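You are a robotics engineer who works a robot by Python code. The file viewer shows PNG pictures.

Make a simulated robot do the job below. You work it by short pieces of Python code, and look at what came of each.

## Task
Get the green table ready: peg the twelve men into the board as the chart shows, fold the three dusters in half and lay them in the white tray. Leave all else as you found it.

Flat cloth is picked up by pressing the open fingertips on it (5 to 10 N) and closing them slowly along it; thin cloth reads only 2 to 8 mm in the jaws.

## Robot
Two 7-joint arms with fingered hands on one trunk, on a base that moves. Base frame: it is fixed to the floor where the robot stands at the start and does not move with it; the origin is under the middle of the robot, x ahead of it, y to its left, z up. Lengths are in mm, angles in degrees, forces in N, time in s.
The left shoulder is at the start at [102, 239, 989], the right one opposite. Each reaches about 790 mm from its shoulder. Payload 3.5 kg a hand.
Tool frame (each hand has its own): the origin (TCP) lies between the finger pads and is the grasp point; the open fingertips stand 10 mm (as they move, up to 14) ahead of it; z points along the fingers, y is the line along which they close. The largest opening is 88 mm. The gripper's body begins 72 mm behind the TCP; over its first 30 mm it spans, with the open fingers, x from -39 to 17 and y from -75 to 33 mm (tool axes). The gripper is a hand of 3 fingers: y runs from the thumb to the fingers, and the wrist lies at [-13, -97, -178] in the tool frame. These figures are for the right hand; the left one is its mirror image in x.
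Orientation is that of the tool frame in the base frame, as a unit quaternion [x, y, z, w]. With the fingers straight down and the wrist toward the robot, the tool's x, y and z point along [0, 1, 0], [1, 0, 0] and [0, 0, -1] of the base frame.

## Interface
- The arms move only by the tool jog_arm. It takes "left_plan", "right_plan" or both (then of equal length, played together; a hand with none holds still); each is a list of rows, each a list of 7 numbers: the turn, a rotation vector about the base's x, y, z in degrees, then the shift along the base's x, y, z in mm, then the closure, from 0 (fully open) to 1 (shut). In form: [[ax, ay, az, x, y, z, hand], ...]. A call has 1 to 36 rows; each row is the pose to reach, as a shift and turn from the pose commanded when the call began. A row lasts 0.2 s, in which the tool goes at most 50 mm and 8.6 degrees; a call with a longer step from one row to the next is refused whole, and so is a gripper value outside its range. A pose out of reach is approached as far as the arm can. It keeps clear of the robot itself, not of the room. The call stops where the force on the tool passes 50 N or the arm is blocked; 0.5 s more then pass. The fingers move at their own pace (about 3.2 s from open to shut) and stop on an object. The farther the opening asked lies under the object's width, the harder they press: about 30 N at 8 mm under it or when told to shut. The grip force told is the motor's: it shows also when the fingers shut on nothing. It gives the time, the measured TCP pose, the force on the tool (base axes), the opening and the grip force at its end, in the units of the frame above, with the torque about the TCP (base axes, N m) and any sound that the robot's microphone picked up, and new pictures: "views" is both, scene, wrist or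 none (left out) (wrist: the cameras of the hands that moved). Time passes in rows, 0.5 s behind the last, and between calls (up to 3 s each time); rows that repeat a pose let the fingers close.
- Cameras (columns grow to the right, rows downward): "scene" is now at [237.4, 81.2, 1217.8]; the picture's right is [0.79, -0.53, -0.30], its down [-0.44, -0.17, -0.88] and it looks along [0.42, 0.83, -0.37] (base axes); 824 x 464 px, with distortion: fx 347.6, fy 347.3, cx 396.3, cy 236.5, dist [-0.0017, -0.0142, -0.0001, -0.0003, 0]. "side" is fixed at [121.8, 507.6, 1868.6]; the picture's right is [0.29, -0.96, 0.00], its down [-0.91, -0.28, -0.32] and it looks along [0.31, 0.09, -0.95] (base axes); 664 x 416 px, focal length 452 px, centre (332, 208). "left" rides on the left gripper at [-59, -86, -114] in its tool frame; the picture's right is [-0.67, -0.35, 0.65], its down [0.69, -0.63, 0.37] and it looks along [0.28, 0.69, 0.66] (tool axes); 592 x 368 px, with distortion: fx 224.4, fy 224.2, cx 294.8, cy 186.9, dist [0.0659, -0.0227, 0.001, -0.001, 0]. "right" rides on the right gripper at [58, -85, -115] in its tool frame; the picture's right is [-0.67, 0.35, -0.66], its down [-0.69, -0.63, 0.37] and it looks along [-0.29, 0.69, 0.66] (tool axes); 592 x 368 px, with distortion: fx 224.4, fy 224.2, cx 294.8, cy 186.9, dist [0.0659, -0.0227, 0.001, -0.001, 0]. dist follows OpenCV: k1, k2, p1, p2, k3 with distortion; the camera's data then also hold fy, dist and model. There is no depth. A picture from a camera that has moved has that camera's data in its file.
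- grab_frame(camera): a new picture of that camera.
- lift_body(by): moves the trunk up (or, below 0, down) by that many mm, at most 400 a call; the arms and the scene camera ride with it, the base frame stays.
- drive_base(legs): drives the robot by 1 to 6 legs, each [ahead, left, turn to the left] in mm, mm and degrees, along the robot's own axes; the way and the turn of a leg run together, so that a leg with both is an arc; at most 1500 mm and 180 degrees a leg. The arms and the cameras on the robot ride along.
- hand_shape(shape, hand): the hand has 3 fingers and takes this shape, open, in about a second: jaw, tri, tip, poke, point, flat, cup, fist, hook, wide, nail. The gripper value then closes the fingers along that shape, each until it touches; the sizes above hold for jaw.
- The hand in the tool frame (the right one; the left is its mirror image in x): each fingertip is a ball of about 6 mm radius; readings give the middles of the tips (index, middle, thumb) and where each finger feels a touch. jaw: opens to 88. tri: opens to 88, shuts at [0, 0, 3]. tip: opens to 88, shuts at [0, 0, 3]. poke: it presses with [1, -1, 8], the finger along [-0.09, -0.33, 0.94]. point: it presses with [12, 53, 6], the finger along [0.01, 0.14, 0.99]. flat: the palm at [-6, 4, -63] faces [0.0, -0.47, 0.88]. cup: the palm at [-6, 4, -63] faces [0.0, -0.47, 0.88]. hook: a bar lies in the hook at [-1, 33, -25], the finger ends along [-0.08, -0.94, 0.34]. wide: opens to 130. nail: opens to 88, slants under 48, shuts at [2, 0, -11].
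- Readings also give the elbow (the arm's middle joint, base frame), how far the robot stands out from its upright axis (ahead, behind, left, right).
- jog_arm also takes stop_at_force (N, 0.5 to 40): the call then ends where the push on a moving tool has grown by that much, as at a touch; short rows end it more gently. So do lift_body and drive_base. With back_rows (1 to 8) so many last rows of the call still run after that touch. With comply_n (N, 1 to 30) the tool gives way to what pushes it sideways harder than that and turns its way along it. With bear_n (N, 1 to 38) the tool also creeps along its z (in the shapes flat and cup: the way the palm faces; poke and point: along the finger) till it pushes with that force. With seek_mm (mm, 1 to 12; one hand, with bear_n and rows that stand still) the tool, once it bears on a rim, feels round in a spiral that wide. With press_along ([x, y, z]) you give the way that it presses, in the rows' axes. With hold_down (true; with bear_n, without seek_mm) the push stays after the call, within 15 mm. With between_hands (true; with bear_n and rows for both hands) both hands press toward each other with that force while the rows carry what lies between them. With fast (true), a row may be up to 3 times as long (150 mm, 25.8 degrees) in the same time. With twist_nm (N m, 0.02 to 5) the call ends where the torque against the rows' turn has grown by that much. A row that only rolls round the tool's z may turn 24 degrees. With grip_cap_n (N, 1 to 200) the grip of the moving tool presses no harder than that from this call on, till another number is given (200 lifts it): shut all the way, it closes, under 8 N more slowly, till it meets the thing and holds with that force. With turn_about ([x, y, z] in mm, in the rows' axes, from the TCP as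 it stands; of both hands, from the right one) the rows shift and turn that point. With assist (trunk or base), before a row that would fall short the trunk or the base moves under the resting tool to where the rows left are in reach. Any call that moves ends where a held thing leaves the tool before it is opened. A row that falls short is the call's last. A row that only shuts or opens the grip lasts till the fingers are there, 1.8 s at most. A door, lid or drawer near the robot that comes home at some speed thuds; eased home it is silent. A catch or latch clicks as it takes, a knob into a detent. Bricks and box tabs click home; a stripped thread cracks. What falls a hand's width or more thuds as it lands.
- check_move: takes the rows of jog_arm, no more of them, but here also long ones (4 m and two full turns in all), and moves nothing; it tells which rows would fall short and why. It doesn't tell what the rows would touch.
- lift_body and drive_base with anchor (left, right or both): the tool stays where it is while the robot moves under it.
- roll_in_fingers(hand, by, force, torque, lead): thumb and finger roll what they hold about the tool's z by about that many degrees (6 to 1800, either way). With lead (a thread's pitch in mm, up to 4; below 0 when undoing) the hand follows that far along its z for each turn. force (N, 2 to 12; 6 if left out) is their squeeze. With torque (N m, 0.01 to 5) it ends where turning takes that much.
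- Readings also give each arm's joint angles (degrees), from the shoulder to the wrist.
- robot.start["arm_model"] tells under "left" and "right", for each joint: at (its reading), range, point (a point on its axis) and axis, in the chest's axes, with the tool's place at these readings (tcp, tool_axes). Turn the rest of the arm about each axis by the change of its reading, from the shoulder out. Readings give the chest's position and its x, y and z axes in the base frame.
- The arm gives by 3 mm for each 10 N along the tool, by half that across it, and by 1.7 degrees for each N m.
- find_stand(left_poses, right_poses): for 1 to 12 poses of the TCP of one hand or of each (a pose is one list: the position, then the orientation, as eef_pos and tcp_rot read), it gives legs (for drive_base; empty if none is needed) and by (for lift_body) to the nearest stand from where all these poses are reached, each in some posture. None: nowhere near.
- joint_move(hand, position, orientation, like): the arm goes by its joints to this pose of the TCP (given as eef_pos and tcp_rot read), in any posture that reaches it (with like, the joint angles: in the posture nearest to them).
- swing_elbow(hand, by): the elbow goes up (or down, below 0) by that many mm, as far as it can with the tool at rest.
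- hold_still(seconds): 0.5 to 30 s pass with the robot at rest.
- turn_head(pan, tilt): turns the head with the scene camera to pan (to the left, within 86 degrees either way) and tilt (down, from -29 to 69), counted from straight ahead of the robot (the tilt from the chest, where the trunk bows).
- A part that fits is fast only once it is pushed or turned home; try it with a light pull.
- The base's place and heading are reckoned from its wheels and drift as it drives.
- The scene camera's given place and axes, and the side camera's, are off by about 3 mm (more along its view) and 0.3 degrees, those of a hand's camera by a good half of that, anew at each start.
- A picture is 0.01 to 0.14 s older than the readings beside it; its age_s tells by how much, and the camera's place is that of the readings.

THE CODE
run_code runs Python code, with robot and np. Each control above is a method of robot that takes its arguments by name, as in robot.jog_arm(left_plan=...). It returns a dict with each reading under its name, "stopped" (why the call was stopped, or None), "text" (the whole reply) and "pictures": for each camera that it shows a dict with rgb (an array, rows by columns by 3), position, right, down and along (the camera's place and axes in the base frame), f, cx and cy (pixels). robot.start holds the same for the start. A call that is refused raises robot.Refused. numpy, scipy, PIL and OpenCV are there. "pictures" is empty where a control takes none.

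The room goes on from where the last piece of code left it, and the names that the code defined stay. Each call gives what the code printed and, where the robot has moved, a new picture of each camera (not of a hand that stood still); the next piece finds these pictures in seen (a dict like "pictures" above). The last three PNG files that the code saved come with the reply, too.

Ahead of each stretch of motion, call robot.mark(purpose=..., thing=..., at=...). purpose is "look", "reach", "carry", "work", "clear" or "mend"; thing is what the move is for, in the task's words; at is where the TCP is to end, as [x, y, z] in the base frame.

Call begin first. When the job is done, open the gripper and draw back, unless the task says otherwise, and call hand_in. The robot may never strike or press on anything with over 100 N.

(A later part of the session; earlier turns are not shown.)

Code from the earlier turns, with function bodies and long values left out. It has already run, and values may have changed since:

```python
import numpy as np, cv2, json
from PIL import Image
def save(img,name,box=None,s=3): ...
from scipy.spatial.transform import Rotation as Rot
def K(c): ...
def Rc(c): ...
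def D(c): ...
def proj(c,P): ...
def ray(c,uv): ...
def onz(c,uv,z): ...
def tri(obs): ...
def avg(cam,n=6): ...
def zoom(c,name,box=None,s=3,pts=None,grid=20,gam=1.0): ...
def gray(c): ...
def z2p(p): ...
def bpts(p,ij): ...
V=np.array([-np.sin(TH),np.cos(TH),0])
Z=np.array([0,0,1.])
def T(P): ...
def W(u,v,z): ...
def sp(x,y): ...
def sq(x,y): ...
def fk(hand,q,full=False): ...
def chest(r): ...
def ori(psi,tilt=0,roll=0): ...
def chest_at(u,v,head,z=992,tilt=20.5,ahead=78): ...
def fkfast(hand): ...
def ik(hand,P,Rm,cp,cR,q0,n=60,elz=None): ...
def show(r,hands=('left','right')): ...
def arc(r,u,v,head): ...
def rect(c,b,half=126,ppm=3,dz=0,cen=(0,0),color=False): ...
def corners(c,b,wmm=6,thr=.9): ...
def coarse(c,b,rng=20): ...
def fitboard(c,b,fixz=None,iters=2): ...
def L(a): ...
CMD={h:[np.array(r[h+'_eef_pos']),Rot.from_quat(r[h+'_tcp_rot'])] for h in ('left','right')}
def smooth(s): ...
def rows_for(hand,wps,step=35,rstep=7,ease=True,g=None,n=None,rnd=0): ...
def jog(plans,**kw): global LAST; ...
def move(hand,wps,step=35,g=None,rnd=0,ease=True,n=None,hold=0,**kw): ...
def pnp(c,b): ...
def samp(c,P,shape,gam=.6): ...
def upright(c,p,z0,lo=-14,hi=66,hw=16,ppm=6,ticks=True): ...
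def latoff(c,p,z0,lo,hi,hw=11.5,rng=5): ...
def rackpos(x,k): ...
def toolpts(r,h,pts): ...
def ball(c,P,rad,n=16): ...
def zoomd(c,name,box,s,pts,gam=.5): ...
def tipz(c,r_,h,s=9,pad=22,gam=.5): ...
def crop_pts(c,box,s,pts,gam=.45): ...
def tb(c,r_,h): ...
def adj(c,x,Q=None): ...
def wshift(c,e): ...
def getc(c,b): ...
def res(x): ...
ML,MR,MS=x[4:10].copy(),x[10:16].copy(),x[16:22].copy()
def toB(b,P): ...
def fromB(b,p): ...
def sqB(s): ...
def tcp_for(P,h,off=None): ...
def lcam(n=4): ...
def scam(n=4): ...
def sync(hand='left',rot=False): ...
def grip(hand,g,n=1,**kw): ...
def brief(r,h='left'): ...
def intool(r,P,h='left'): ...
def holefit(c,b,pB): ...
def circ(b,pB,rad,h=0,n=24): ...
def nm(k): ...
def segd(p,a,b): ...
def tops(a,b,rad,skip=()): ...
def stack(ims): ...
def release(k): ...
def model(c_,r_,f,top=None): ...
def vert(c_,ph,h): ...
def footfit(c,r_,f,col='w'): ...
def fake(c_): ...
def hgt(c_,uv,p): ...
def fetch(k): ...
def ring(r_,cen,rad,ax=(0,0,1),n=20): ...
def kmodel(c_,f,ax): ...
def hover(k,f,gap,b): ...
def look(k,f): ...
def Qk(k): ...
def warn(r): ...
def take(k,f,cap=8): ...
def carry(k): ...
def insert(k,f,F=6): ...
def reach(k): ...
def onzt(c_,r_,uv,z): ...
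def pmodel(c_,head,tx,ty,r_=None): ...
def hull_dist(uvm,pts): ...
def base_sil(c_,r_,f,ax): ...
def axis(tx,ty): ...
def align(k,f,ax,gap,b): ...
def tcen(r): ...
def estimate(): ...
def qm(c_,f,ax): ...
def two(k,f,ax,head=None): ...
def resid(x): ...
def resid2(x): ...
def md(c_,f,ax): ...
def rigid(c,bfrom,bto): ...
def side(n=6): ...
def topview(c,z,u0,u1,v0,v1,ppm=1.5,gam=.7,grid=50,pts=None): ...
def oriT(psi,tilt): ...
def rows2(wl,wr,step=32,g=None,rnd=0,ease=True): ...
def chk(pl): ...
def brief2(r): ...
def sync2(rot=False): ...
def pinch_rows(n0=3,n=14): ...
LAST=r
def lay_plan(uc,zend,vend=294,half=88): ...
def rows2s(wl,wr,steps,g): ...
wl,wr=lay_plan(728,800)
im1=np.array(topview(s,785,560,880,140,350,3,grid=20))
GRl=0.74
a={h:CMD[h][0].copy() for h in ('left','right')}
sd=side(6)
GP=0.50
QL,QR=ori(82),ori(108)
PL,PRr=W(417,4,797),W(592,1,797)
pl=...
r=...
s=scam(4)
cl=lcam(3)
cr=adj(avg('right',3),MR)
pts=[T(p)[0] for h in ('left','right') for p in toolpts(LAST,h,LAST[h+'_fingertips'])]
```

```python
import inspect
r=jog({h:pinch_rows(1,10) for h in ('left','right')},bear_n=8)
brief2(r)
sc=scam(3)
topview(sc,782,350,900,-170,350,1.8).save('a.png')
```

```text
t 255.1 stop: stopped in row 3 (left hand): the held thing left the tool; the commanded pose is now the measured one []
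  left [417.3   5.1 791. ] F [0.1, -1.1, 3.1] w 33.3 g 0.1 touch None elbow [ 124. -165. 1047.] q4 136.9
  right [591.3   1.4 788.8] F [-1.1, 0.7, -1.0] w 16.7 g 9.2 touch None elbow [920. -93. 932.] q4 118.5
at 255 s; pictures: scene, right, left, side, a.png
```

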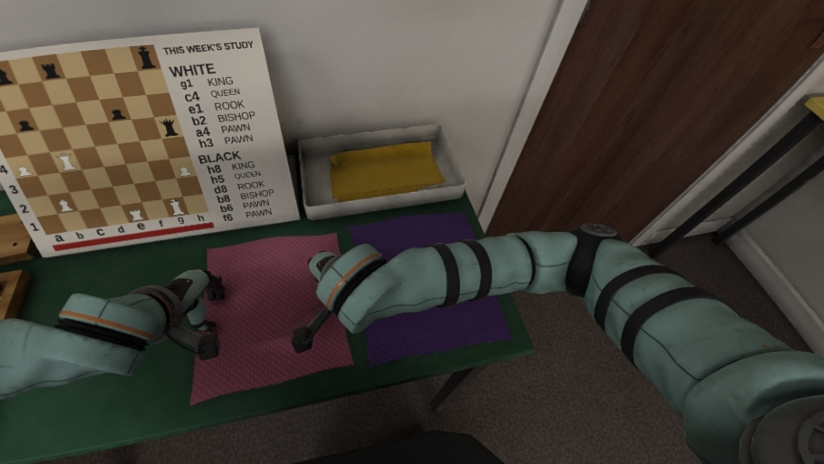

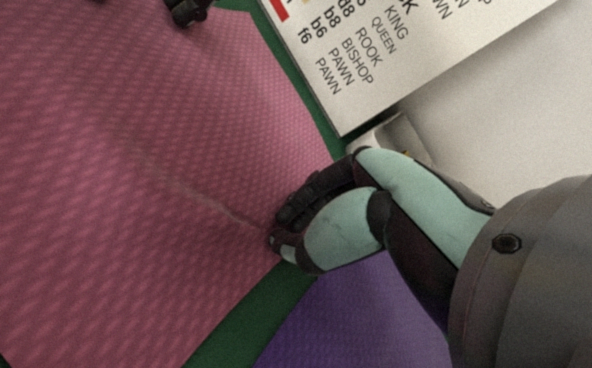

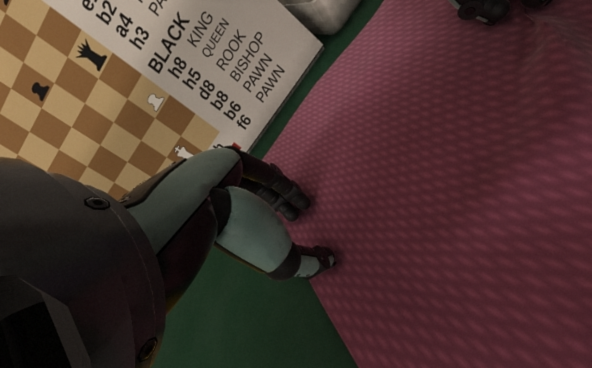

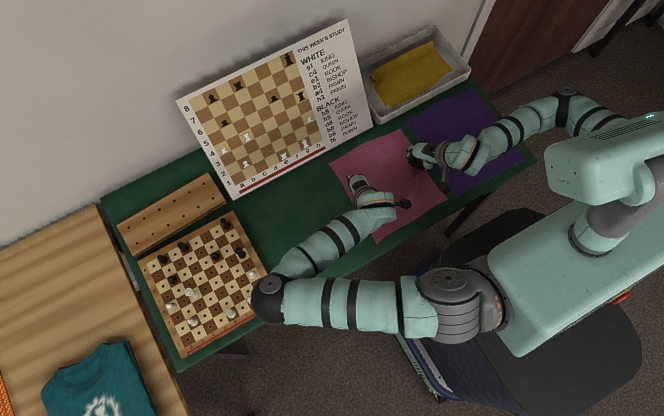

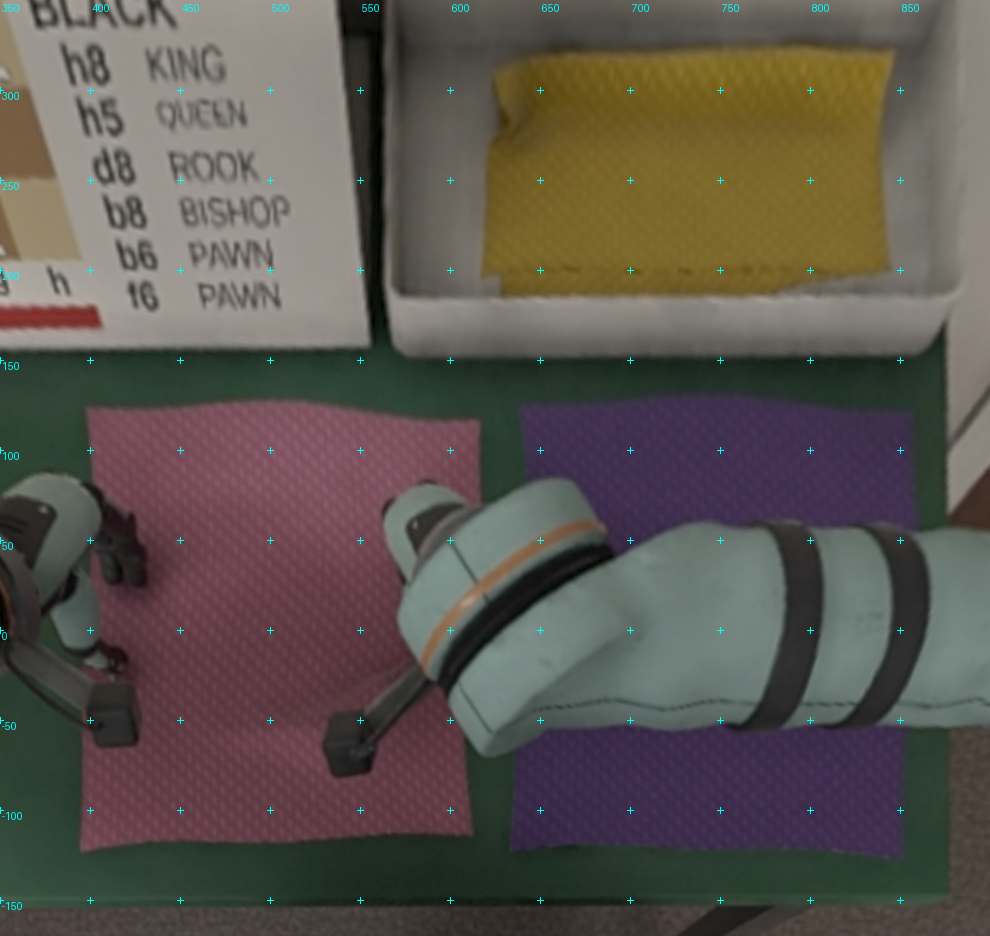

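```python
print(r['text'])
cr=adj(avg('right',4),MR); cl=lcam(4)
zoom(cr,'a.png',(150,100,400,330),4,gam=.7); zoom(cl,'b.png',(220,120,470,340),4,gam=.7)
```

```text
time: 255.1
left_eef_pos: [519.4, 563.7, 791.0]
left_tcp_rot: [0.427, 0.904, 0.0, 0.002]
left_contact_force: [0.1, -1.1, 3.1]
left_mean force: [1.28, -0.07, 7.56]
left_moment: [0.21, 0.26, -0.02]
left_grip_width: 33.3
left_grasp_force: 0.1
left_shape: jaw
left_fingertips: [[-4.3, 22.7, 4.5], [9.1, 23.2, 3.2], [0.8, -24.1, 2.2]]
left_joint angles: [58.3, 73.0, -72.5, 136.9, 49.1, -81.8, 107.4]
left_elbow: [189.0, 638.0, 1047.0]
right_eef_pos: [644.7, 442.9, 788.8]
right_tcp_rot: [0.212, 0.977, 0.0, -0.001]
right_contact_force: [-1.1, 0.7, -1.0]
right_mean force: [-0.31, 1.08, 6.03]
right_moment: [-0.11, -0.05, -0.24]
right_grip_width: 16.7
right_grasp_force: 9.2
right_shape: jaw
right_fingertips: [[5.3, 9.6, 1.5], [-9.0, 11.0, 1.8], [1.2, -5.8, 0.7]]
right_joint angles: [61.6, 28.1, -67.6, 118.5, 56.8, -109.5, 107.8]
right_elbow: [822.0, 151.0, 932.0]
left joints allow a turn about the tool's z of: [50.0, -40.0]
right joints allow a turn about the tool's z of: [40.0, -310.0]
trunk travel left (down, up): [-181.0, 273.0]
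robot x, y, heading: [373.7, 123.1, 46.8]
stands out: [480.0, 260.0, 550.0, 360.0]
chest position: [395.0, 147.0, 1101.5]
chest axes: [[0.6744, 0.711, -0.1992], [-0.7257, 0.6881, -0.0009], [0.1365, 0.1452, 0.98]]
head pan, tilt: [-11.9, 45.0]
stopped in row 3 (left hand): the held thing left the tool; the commanded pose is now the measured one
at 255 s; pictures: a.png, b.png
```

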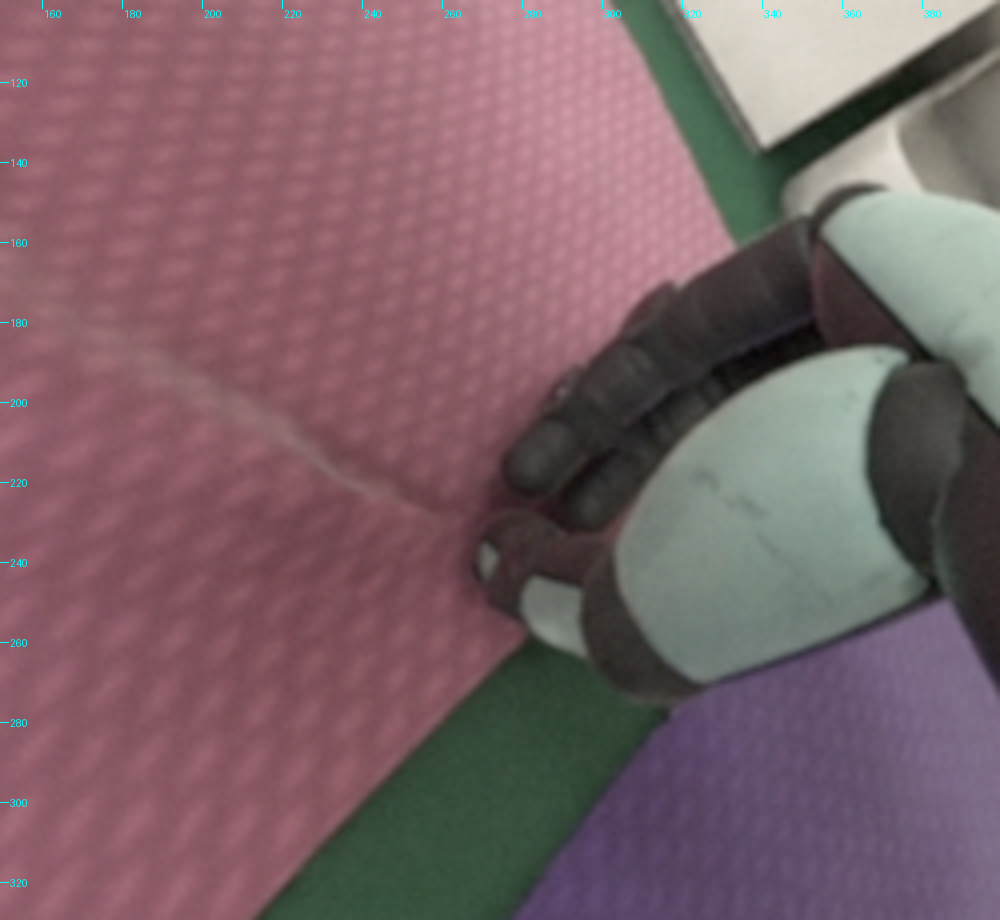

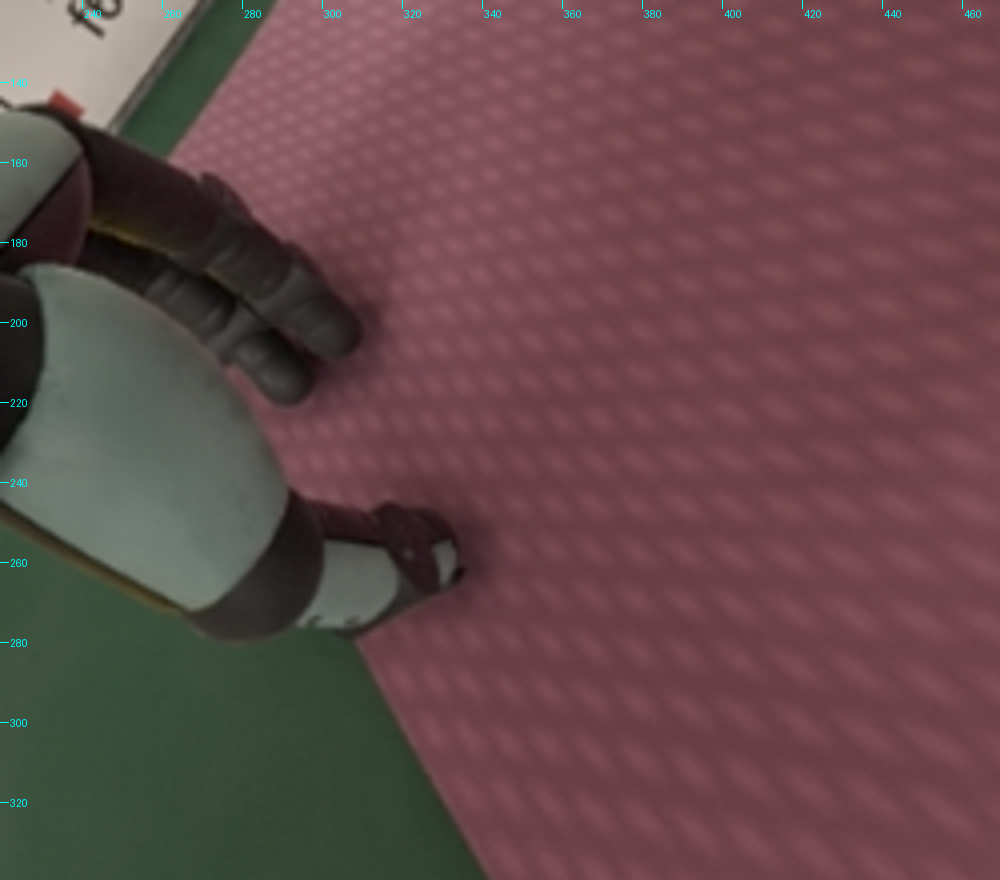

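```python
gl=[.62]*3+list(np.linspace(.62,1,8)[1:])+[1.]*2
gr=[.92]*3+[1.]*(len(gl)-3)
r=jog({'left':[[0,0,0,0,0,0,float(g)] for g in gl],'right':[[0,0,0,0,0,0,float(g)] for g in gr]},bear_n=8)
brief2(r); print(r['left_fingertips'],r['right_fingertips'])
cr=adj(avg('right',3),MR); cl=lcam(3)
zoom(cr,'a.png',(100,100,400,330),3,gam=.7); zoom(cl,'b.png',(220,100,520,340),3,gam=.7)
```

```text
t 257.2 stop: stopped in row 5 (right hand): the held thing left the tool; the commanded pose is now the measured one []
  left [416.9   5.6 790.1] F [1.1, 0.5, 1.7] w 13.3 g 13.0 touch None elbow [ 124. -165. 1046.] q4 136.7
  right [591.9   3.7 790. ] F [-1.0, 1.3, 1.1] w 0.0 g 3.1 touch None elbow [920. -93. 932.] q4 118.4
[[-3.6, 6.1, 0.5], [9.2, 9.1, 1.0], [-0.7, -0.9, -1.3]] [[5.6, 6.8, 2.8], [-10.2, 2.6, 3.1], [-1.8, -0.6, 1.7]]
at 260 s; pictures: scene, right, left, side, a.png, b.png
```

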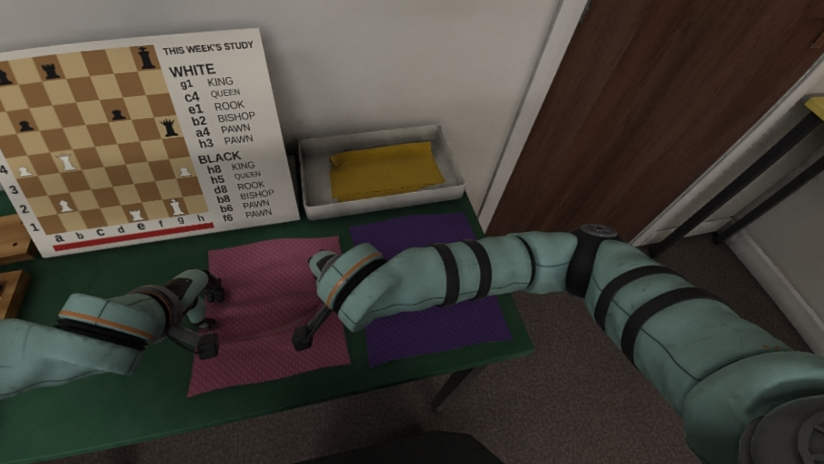

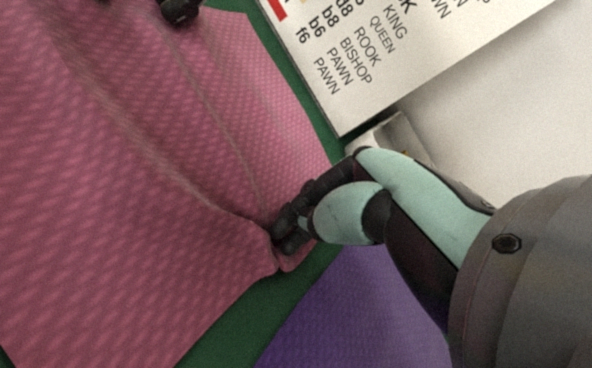

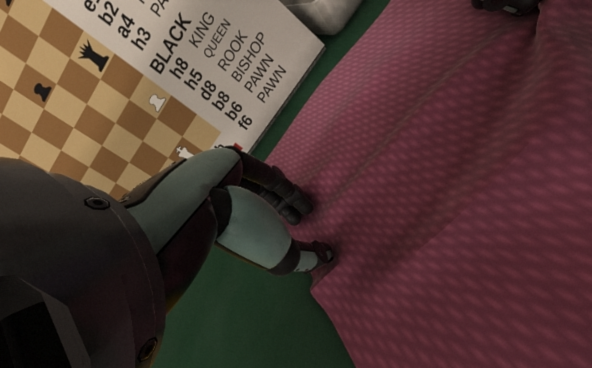

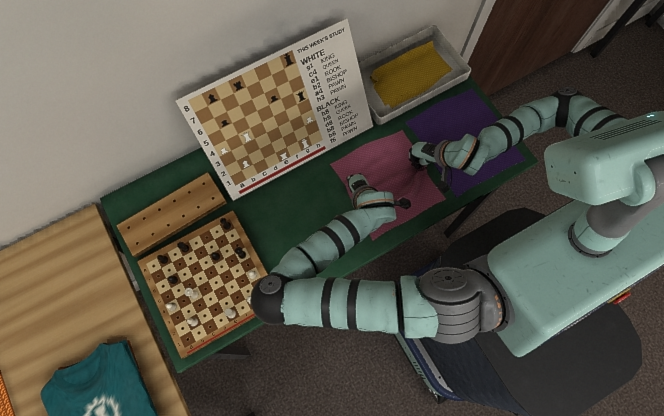

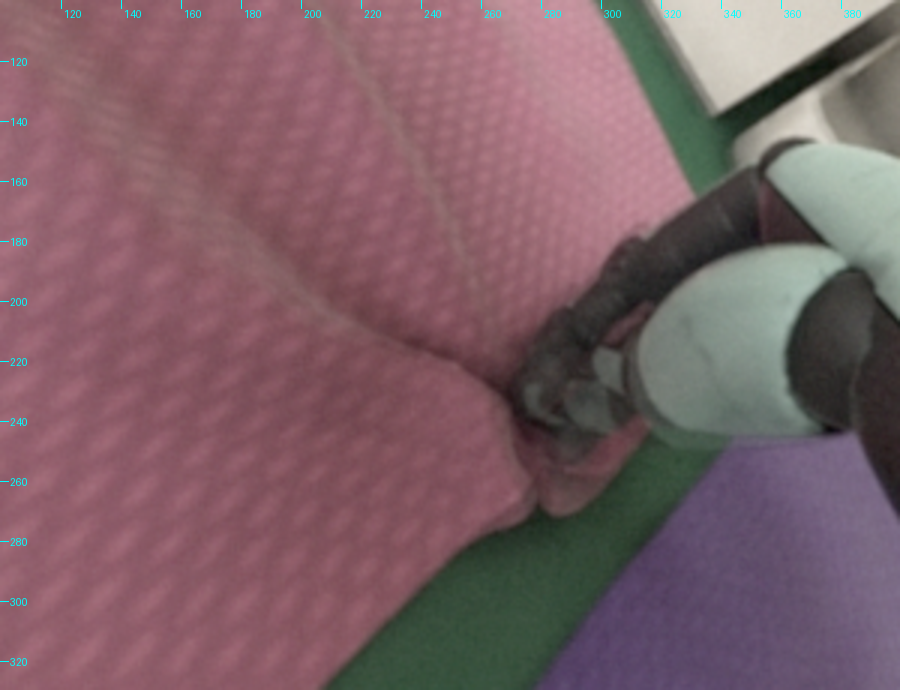

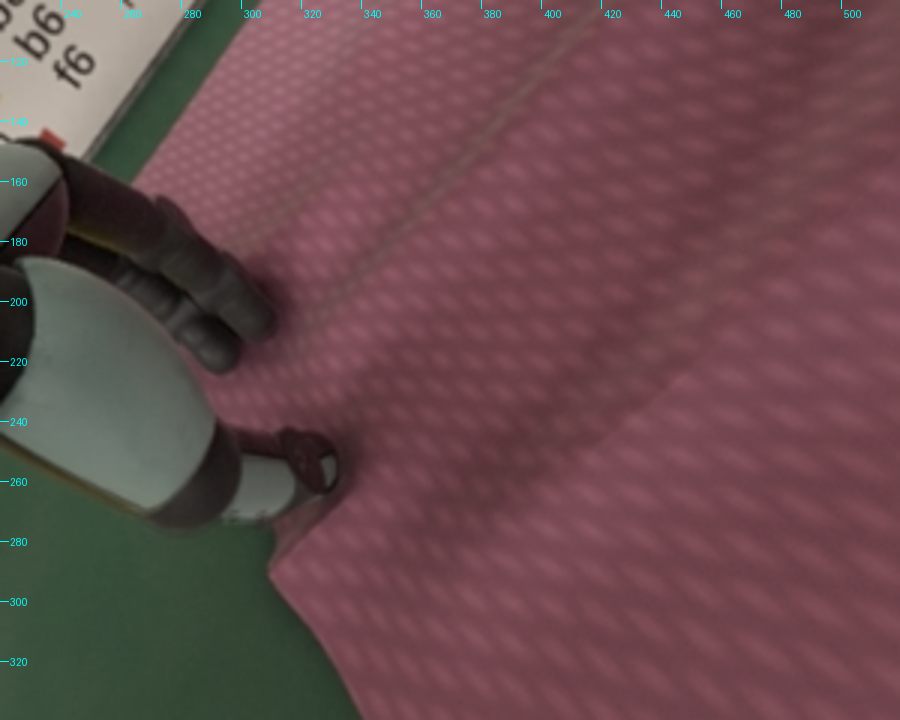

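```python
r=robot.hold_still(seconds=.5); brief2(r); print(r['left_fingertips'],r['right_fingertips']); print([l for l in r['text'].split('\n') if 'touch' in l or 'feel' in l])
cr=adj(avg('right',6),MR); cl=lcam(6); sc=scam(5)
zoom(cr,'a.png',(230,180,350,290),8,gam=.55); zoom(cl,'b.png',(250,160,390,310),6,gam=.6)
topview(sc,782,350,680,-170,170,2.8).save('c.png')
```

```text
t 262.3 stop: None []
  left [416.5   5.5 791. ] F [-0.5, -0.7, 4.1] w 23.8 g 0.1 touch None elbow [ 124. -165. 1047.] q4 136.8
  right [591.4   3.9 788.1] F [-1.0, 1.5, -2.9] w 0.0 g 30.6 touch None elbow [920. -93. 932.] q4 118.1
[[-5.4, 18.2, 3.2], [9.3, 18.8, 3.6], [0.1, -18.2, 1.8]] [[5.2, -3.2, -0.1], [-9.1, -7.1, -0.7], [-2.4, 16.2, -5.6]]
[]
at 270 s; pictures: scene, side, a.png, b.png, c.png
```

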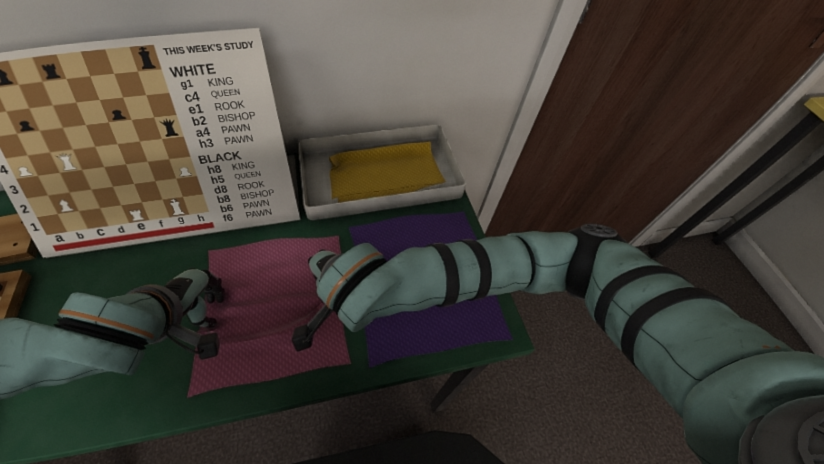

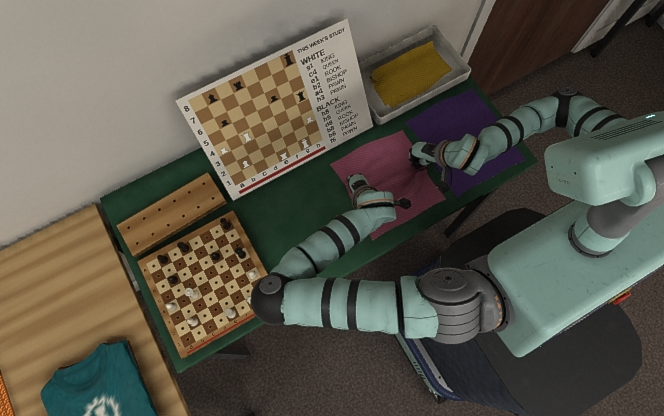

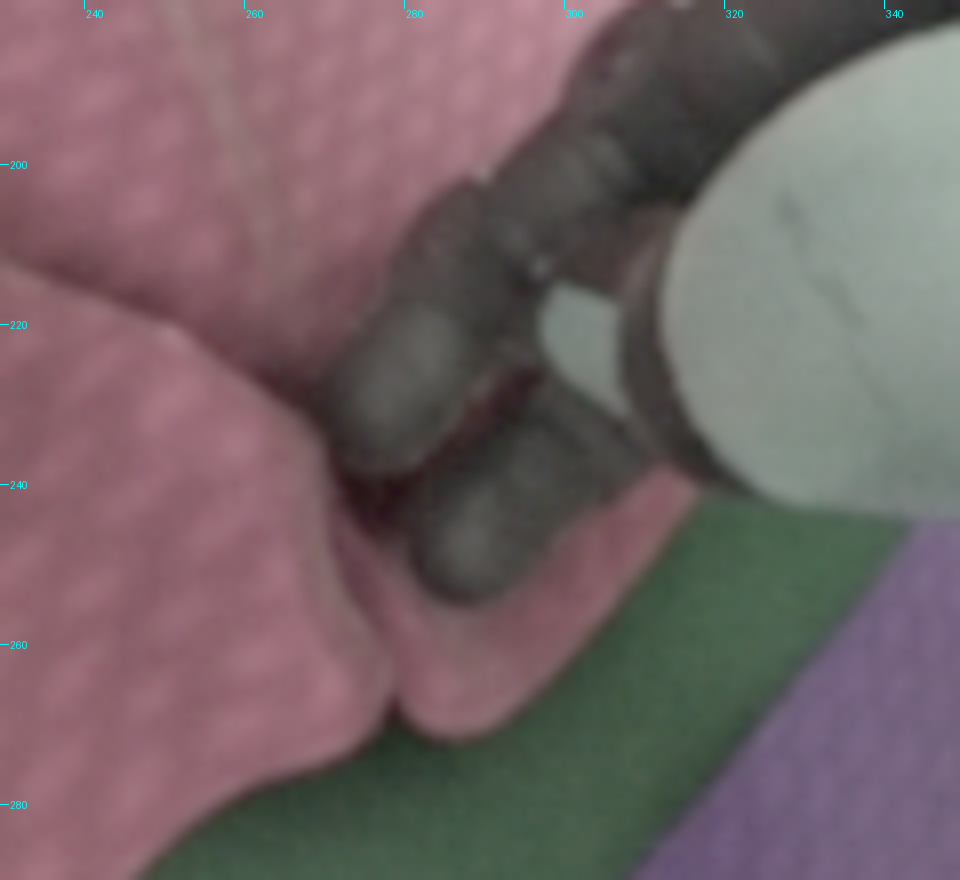

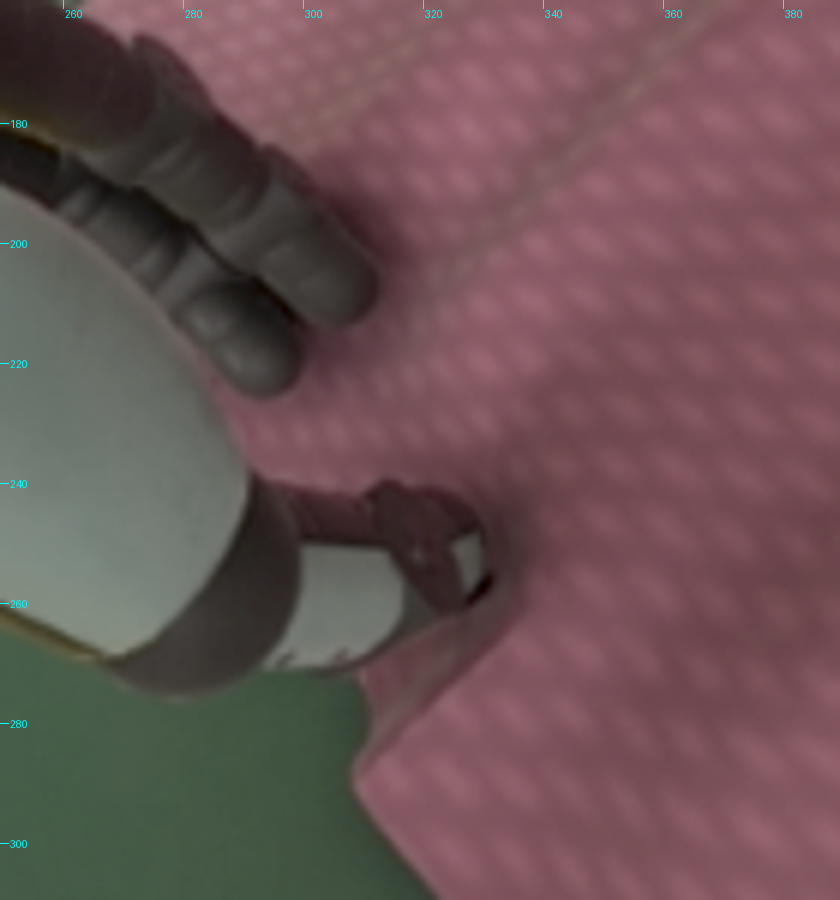

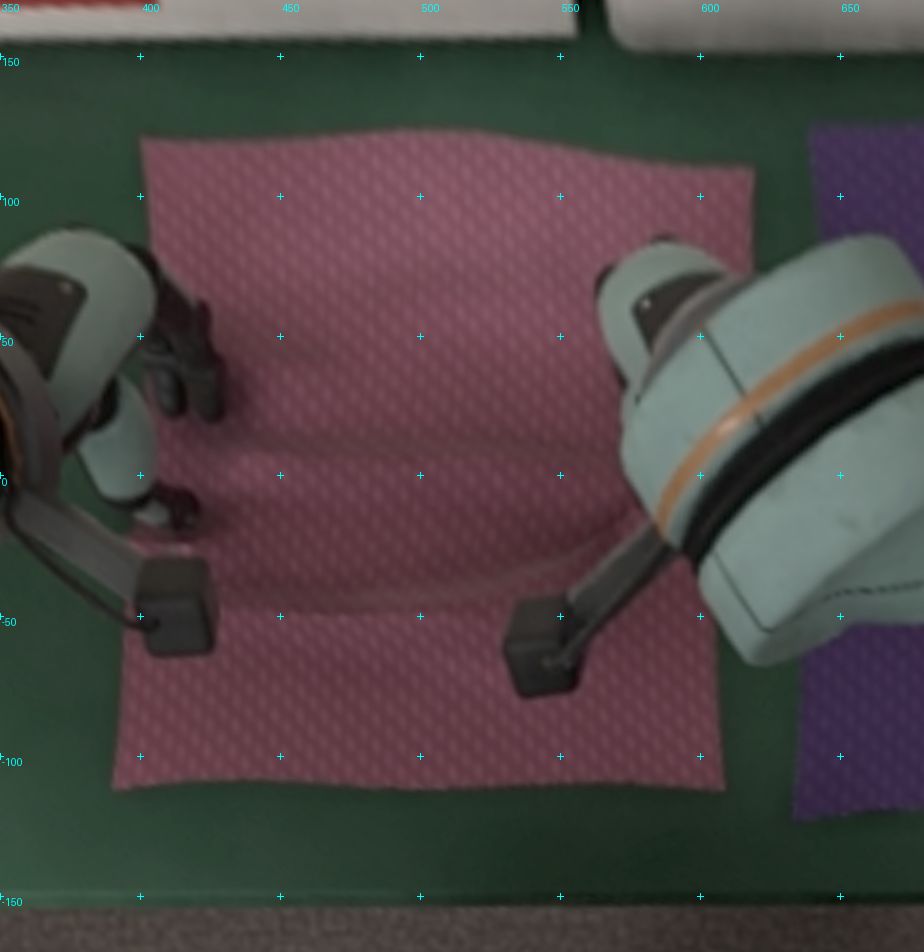

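```python
topview(cr,783,500,660,-110,90,5,gam=.55,grid=20).save('a.png')
topview(cl,783,370,530,-110,90,5,gam=.55,grid=20).save('b.png')
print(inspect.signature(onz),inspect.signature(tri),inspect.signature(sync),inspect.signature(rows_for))
print(T(cr['position']),T(cl['position']))
for h in ('left','right'):
    P=np.array(r[h+'_eef_pos']);Q=Rot.from_quat(r[h+'_tcp_rot']); print(h,T(P+Q.apply(np.array(r[h+'_fingertips']))).round(1))
```

```text
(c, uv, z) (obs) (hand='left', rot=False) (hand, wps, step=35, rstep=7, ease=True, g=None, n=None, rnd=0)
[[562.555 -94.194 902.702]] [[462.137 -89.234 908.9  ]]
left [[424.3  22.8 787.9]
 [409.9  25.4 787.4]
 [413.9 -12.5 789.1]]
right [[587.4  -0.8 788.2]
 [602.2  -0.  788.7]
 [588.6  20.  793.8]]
at 270 s; pictures: a.png, b.png
```

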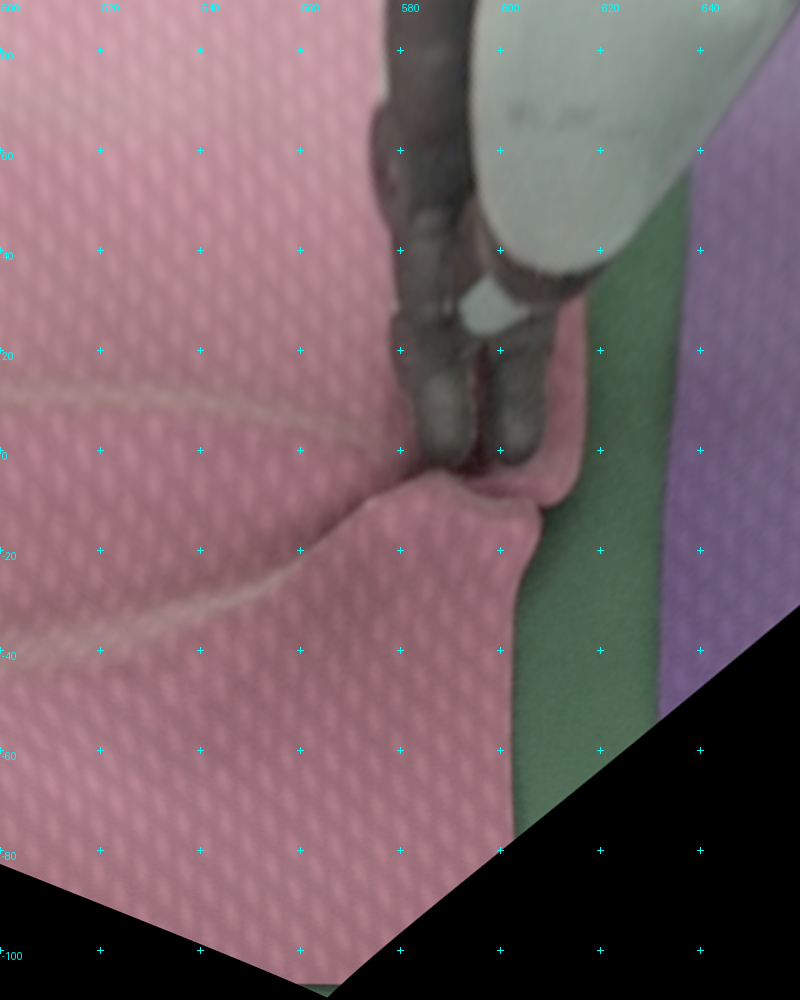

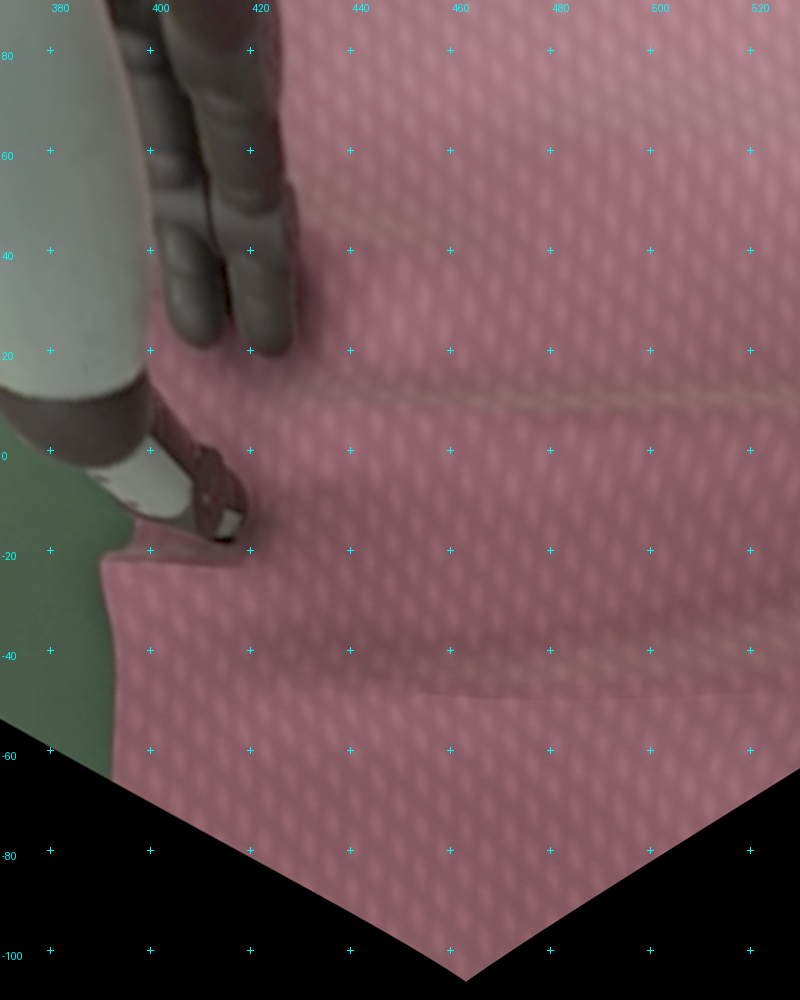

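```python
sync2()
for psl,psr in [(86,96),(86,100),(82,104)]:
    wl=[(W(418,5,803),ori((82+psl)/2)),(W(421,2,803),ori(psl)),(W(421,2,796),ori(psl))]
    wr=[(W(590,4,806),ori((108+psr)/2+3)),(W(584,-2,806),ori(psr)),(W(584,-2,796),ori(psr))]
    pl=rows2s(wl,wr,[2,3,2],.5); print(psl,psr,chk(pl))
    wl+= [(W(421,2,790),ori(psl)),(W(440,20,930),ori(psl))]; wr+=[(W(584,-2,790),ori(psr)),(W(603,16,930),ori(psr+6))]
    pl=rows2s(wl,wr,[2,3,2,1,6],.5); print('  lift',chk(pl))
print({k:[j['range'] for j in v['joints']] if 'joints' in v else v.keys() for k,v in robot.start['arm_model'].items()})
```

```text
86 96 True
  lift True
86 100 True
  lift True
82 104 True
  lift True
{'left': dict_keys(['at', 'range', 'point', 'axis', 'slides', 'tcp', 'tool_axes']), 'right': dict_keys(['at', 'range', 'point', 'axis', 'slides', 'tcp', 'tool_axes'])}
at 273 s; pictures: scene, side
```

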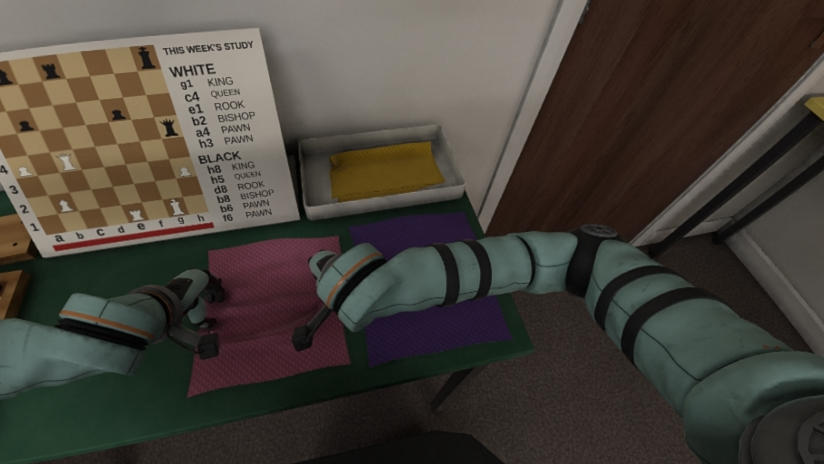

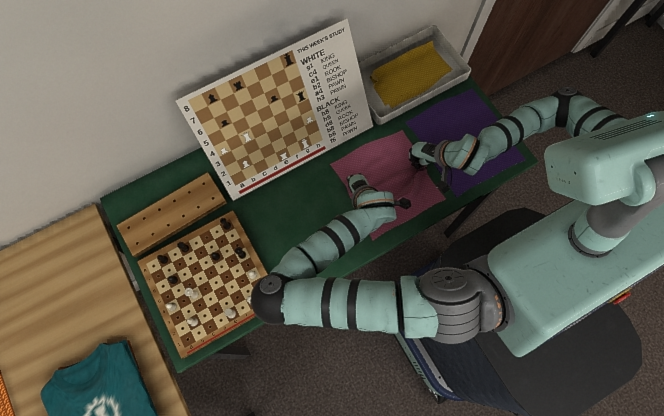

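```python
QL,QR=ori(86),ori(96)
robot.mark(purpose='mend',thing='pink duster (grip anew after the pinch slipped)',at=L(W(584,-2,800)))
wl=[(W(417.5,5,806),ori(83)),(W(421,1,808),QL),(W(421,1,802),QL)]
wr=[(W(590,4,808),ori(106)),(W(584,-2,810),QR),(W(584,-2,803),QR)]
pl=rows2s(wl,wr,[3,5,3],.47)
pl['left'][0][6]=pl['left'][1][6]=.73
r=jog(pl); brief2(r); print(r['left_fingertips'],r['right_fingertips'])
cr=adj(avg('right',3),MR); cl=lcam(3); sc=scam(3)
a=topview(cr,783,500,660,-120,130,3.2,gam=.55,grid=20); b=topview(cl,783,370,530,-120,130,3.2,gam=.55,grid=20)
im=Image.new('RGB',(a.width*2,a.height)); im.paste(b,(0,0)); im.paste(a,(a.width,0)); im.save('a.png')
topview(sc,782,350,680,-170,170,2.8).save('c.png')
```

```text
t 276.7 stop: None []
  left [421.3   0.7 801. ] F [0.4, -0.2, 0.3] w 44.5 g 0.1 touch None elbow [ 129. -158. 1045.] q4 138.9
  right [583.2  -1.9 801. ] F [-1.5, -0.2, -1.3] w 45.9 g 0.1 touch None elbow [888. -93. 921.] q4 116.9
[[-5.0, 29.4, 3.6], [8.8, 29.8, 2.9], [0.6, -29.3, 2.0]] [[5.1, 29.3, 3.5], [-8.1, 29.2, 4.5], [-0.3, -30.3, 1.5]]
at 277 s; pictures: scene, right, left, side, a.png, c.png
```

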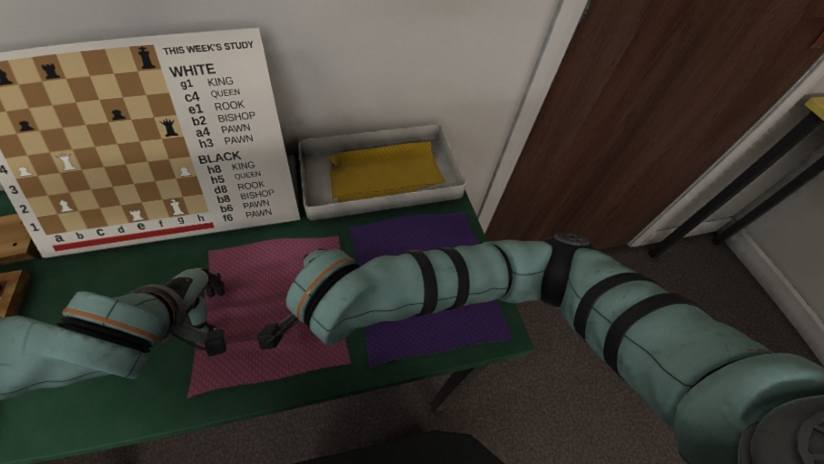

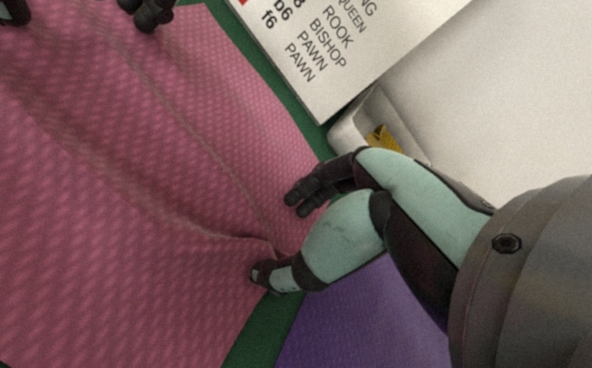

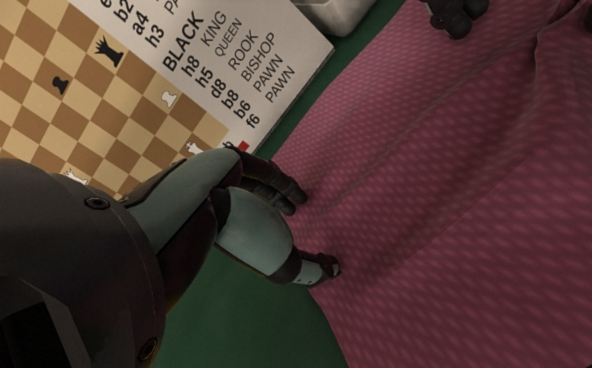

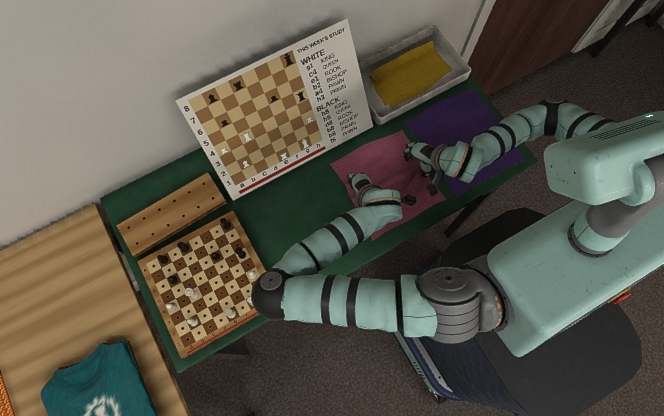

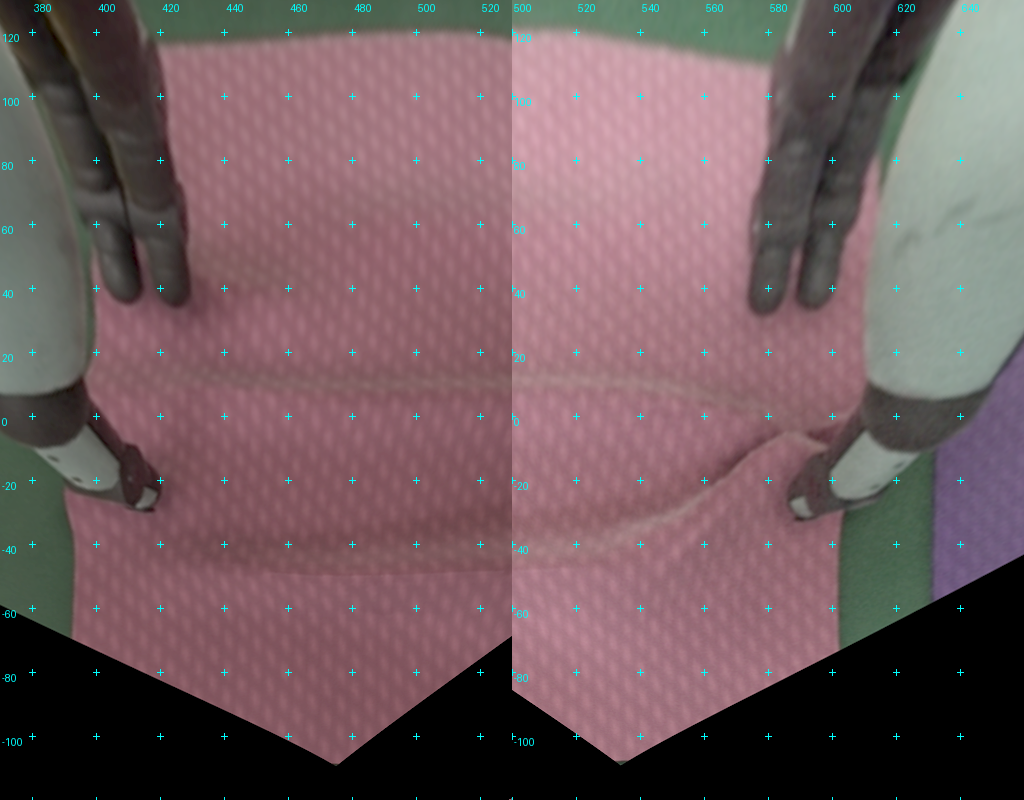

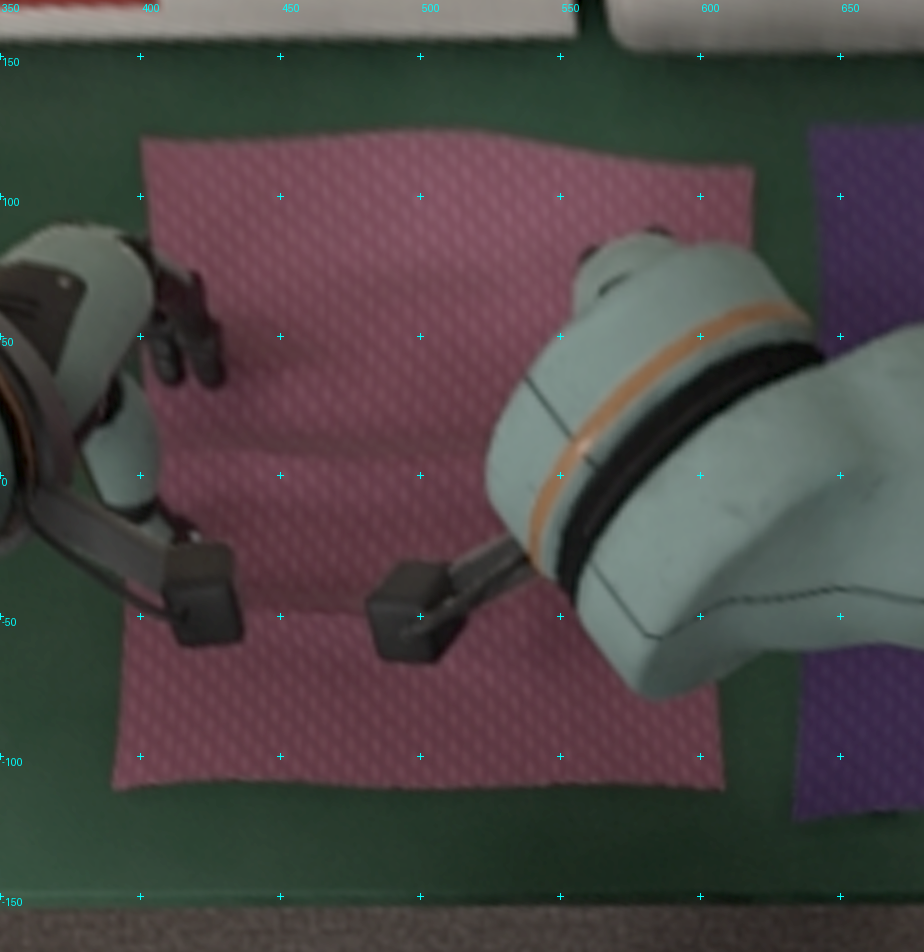

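```python
robot.mark(purpose='work',thing='pink duster (pinch up its middle line)',at=L(W(584,-2,790)))
rows=[[0,0,0,0,0,0,.47]]*8+[[0,0,0,0,0,0,1.]]*12
r=jog({'left':rows,'right':rows},bear_n=6,grip_cap_n=7)
brief2(r); print(r['left_fingertips'],r['right_fingertips'])
cr=adj(avg('right',2),MR); cl=lcam(2)
zoom(cr,'a.png',(170,140,370,310),4.5,gam=.6); zoom(cl,'b.png',(230,140,430,310),4.5,gam=.6)
```

```text
t 285.6 stop: None []
  left [421.2   1.7 790.4] F [1.0, 1.0, 6.2] w 0.0 g 7.0 touch None elbow [ 130. -159. 1038.] q4 137.4
  right [583.2  -1.2 788.5] F [-1.4, 0.5, 5.8] w 13.6 g 7.1 touch None elbow [890. -97. 917.] q4 115.6
[[-6.7, 2.2, 3.2], [8.7, 11.2, 2.7], [1.7, 4.1, 1.6]] [[4.3, 12.4, 1.8], [-8.9, 6.8, 2.0], [0.6, -5.4, 0.3]]
at 286 s; pictures: scene, right, left, side, a.png, b.png
```

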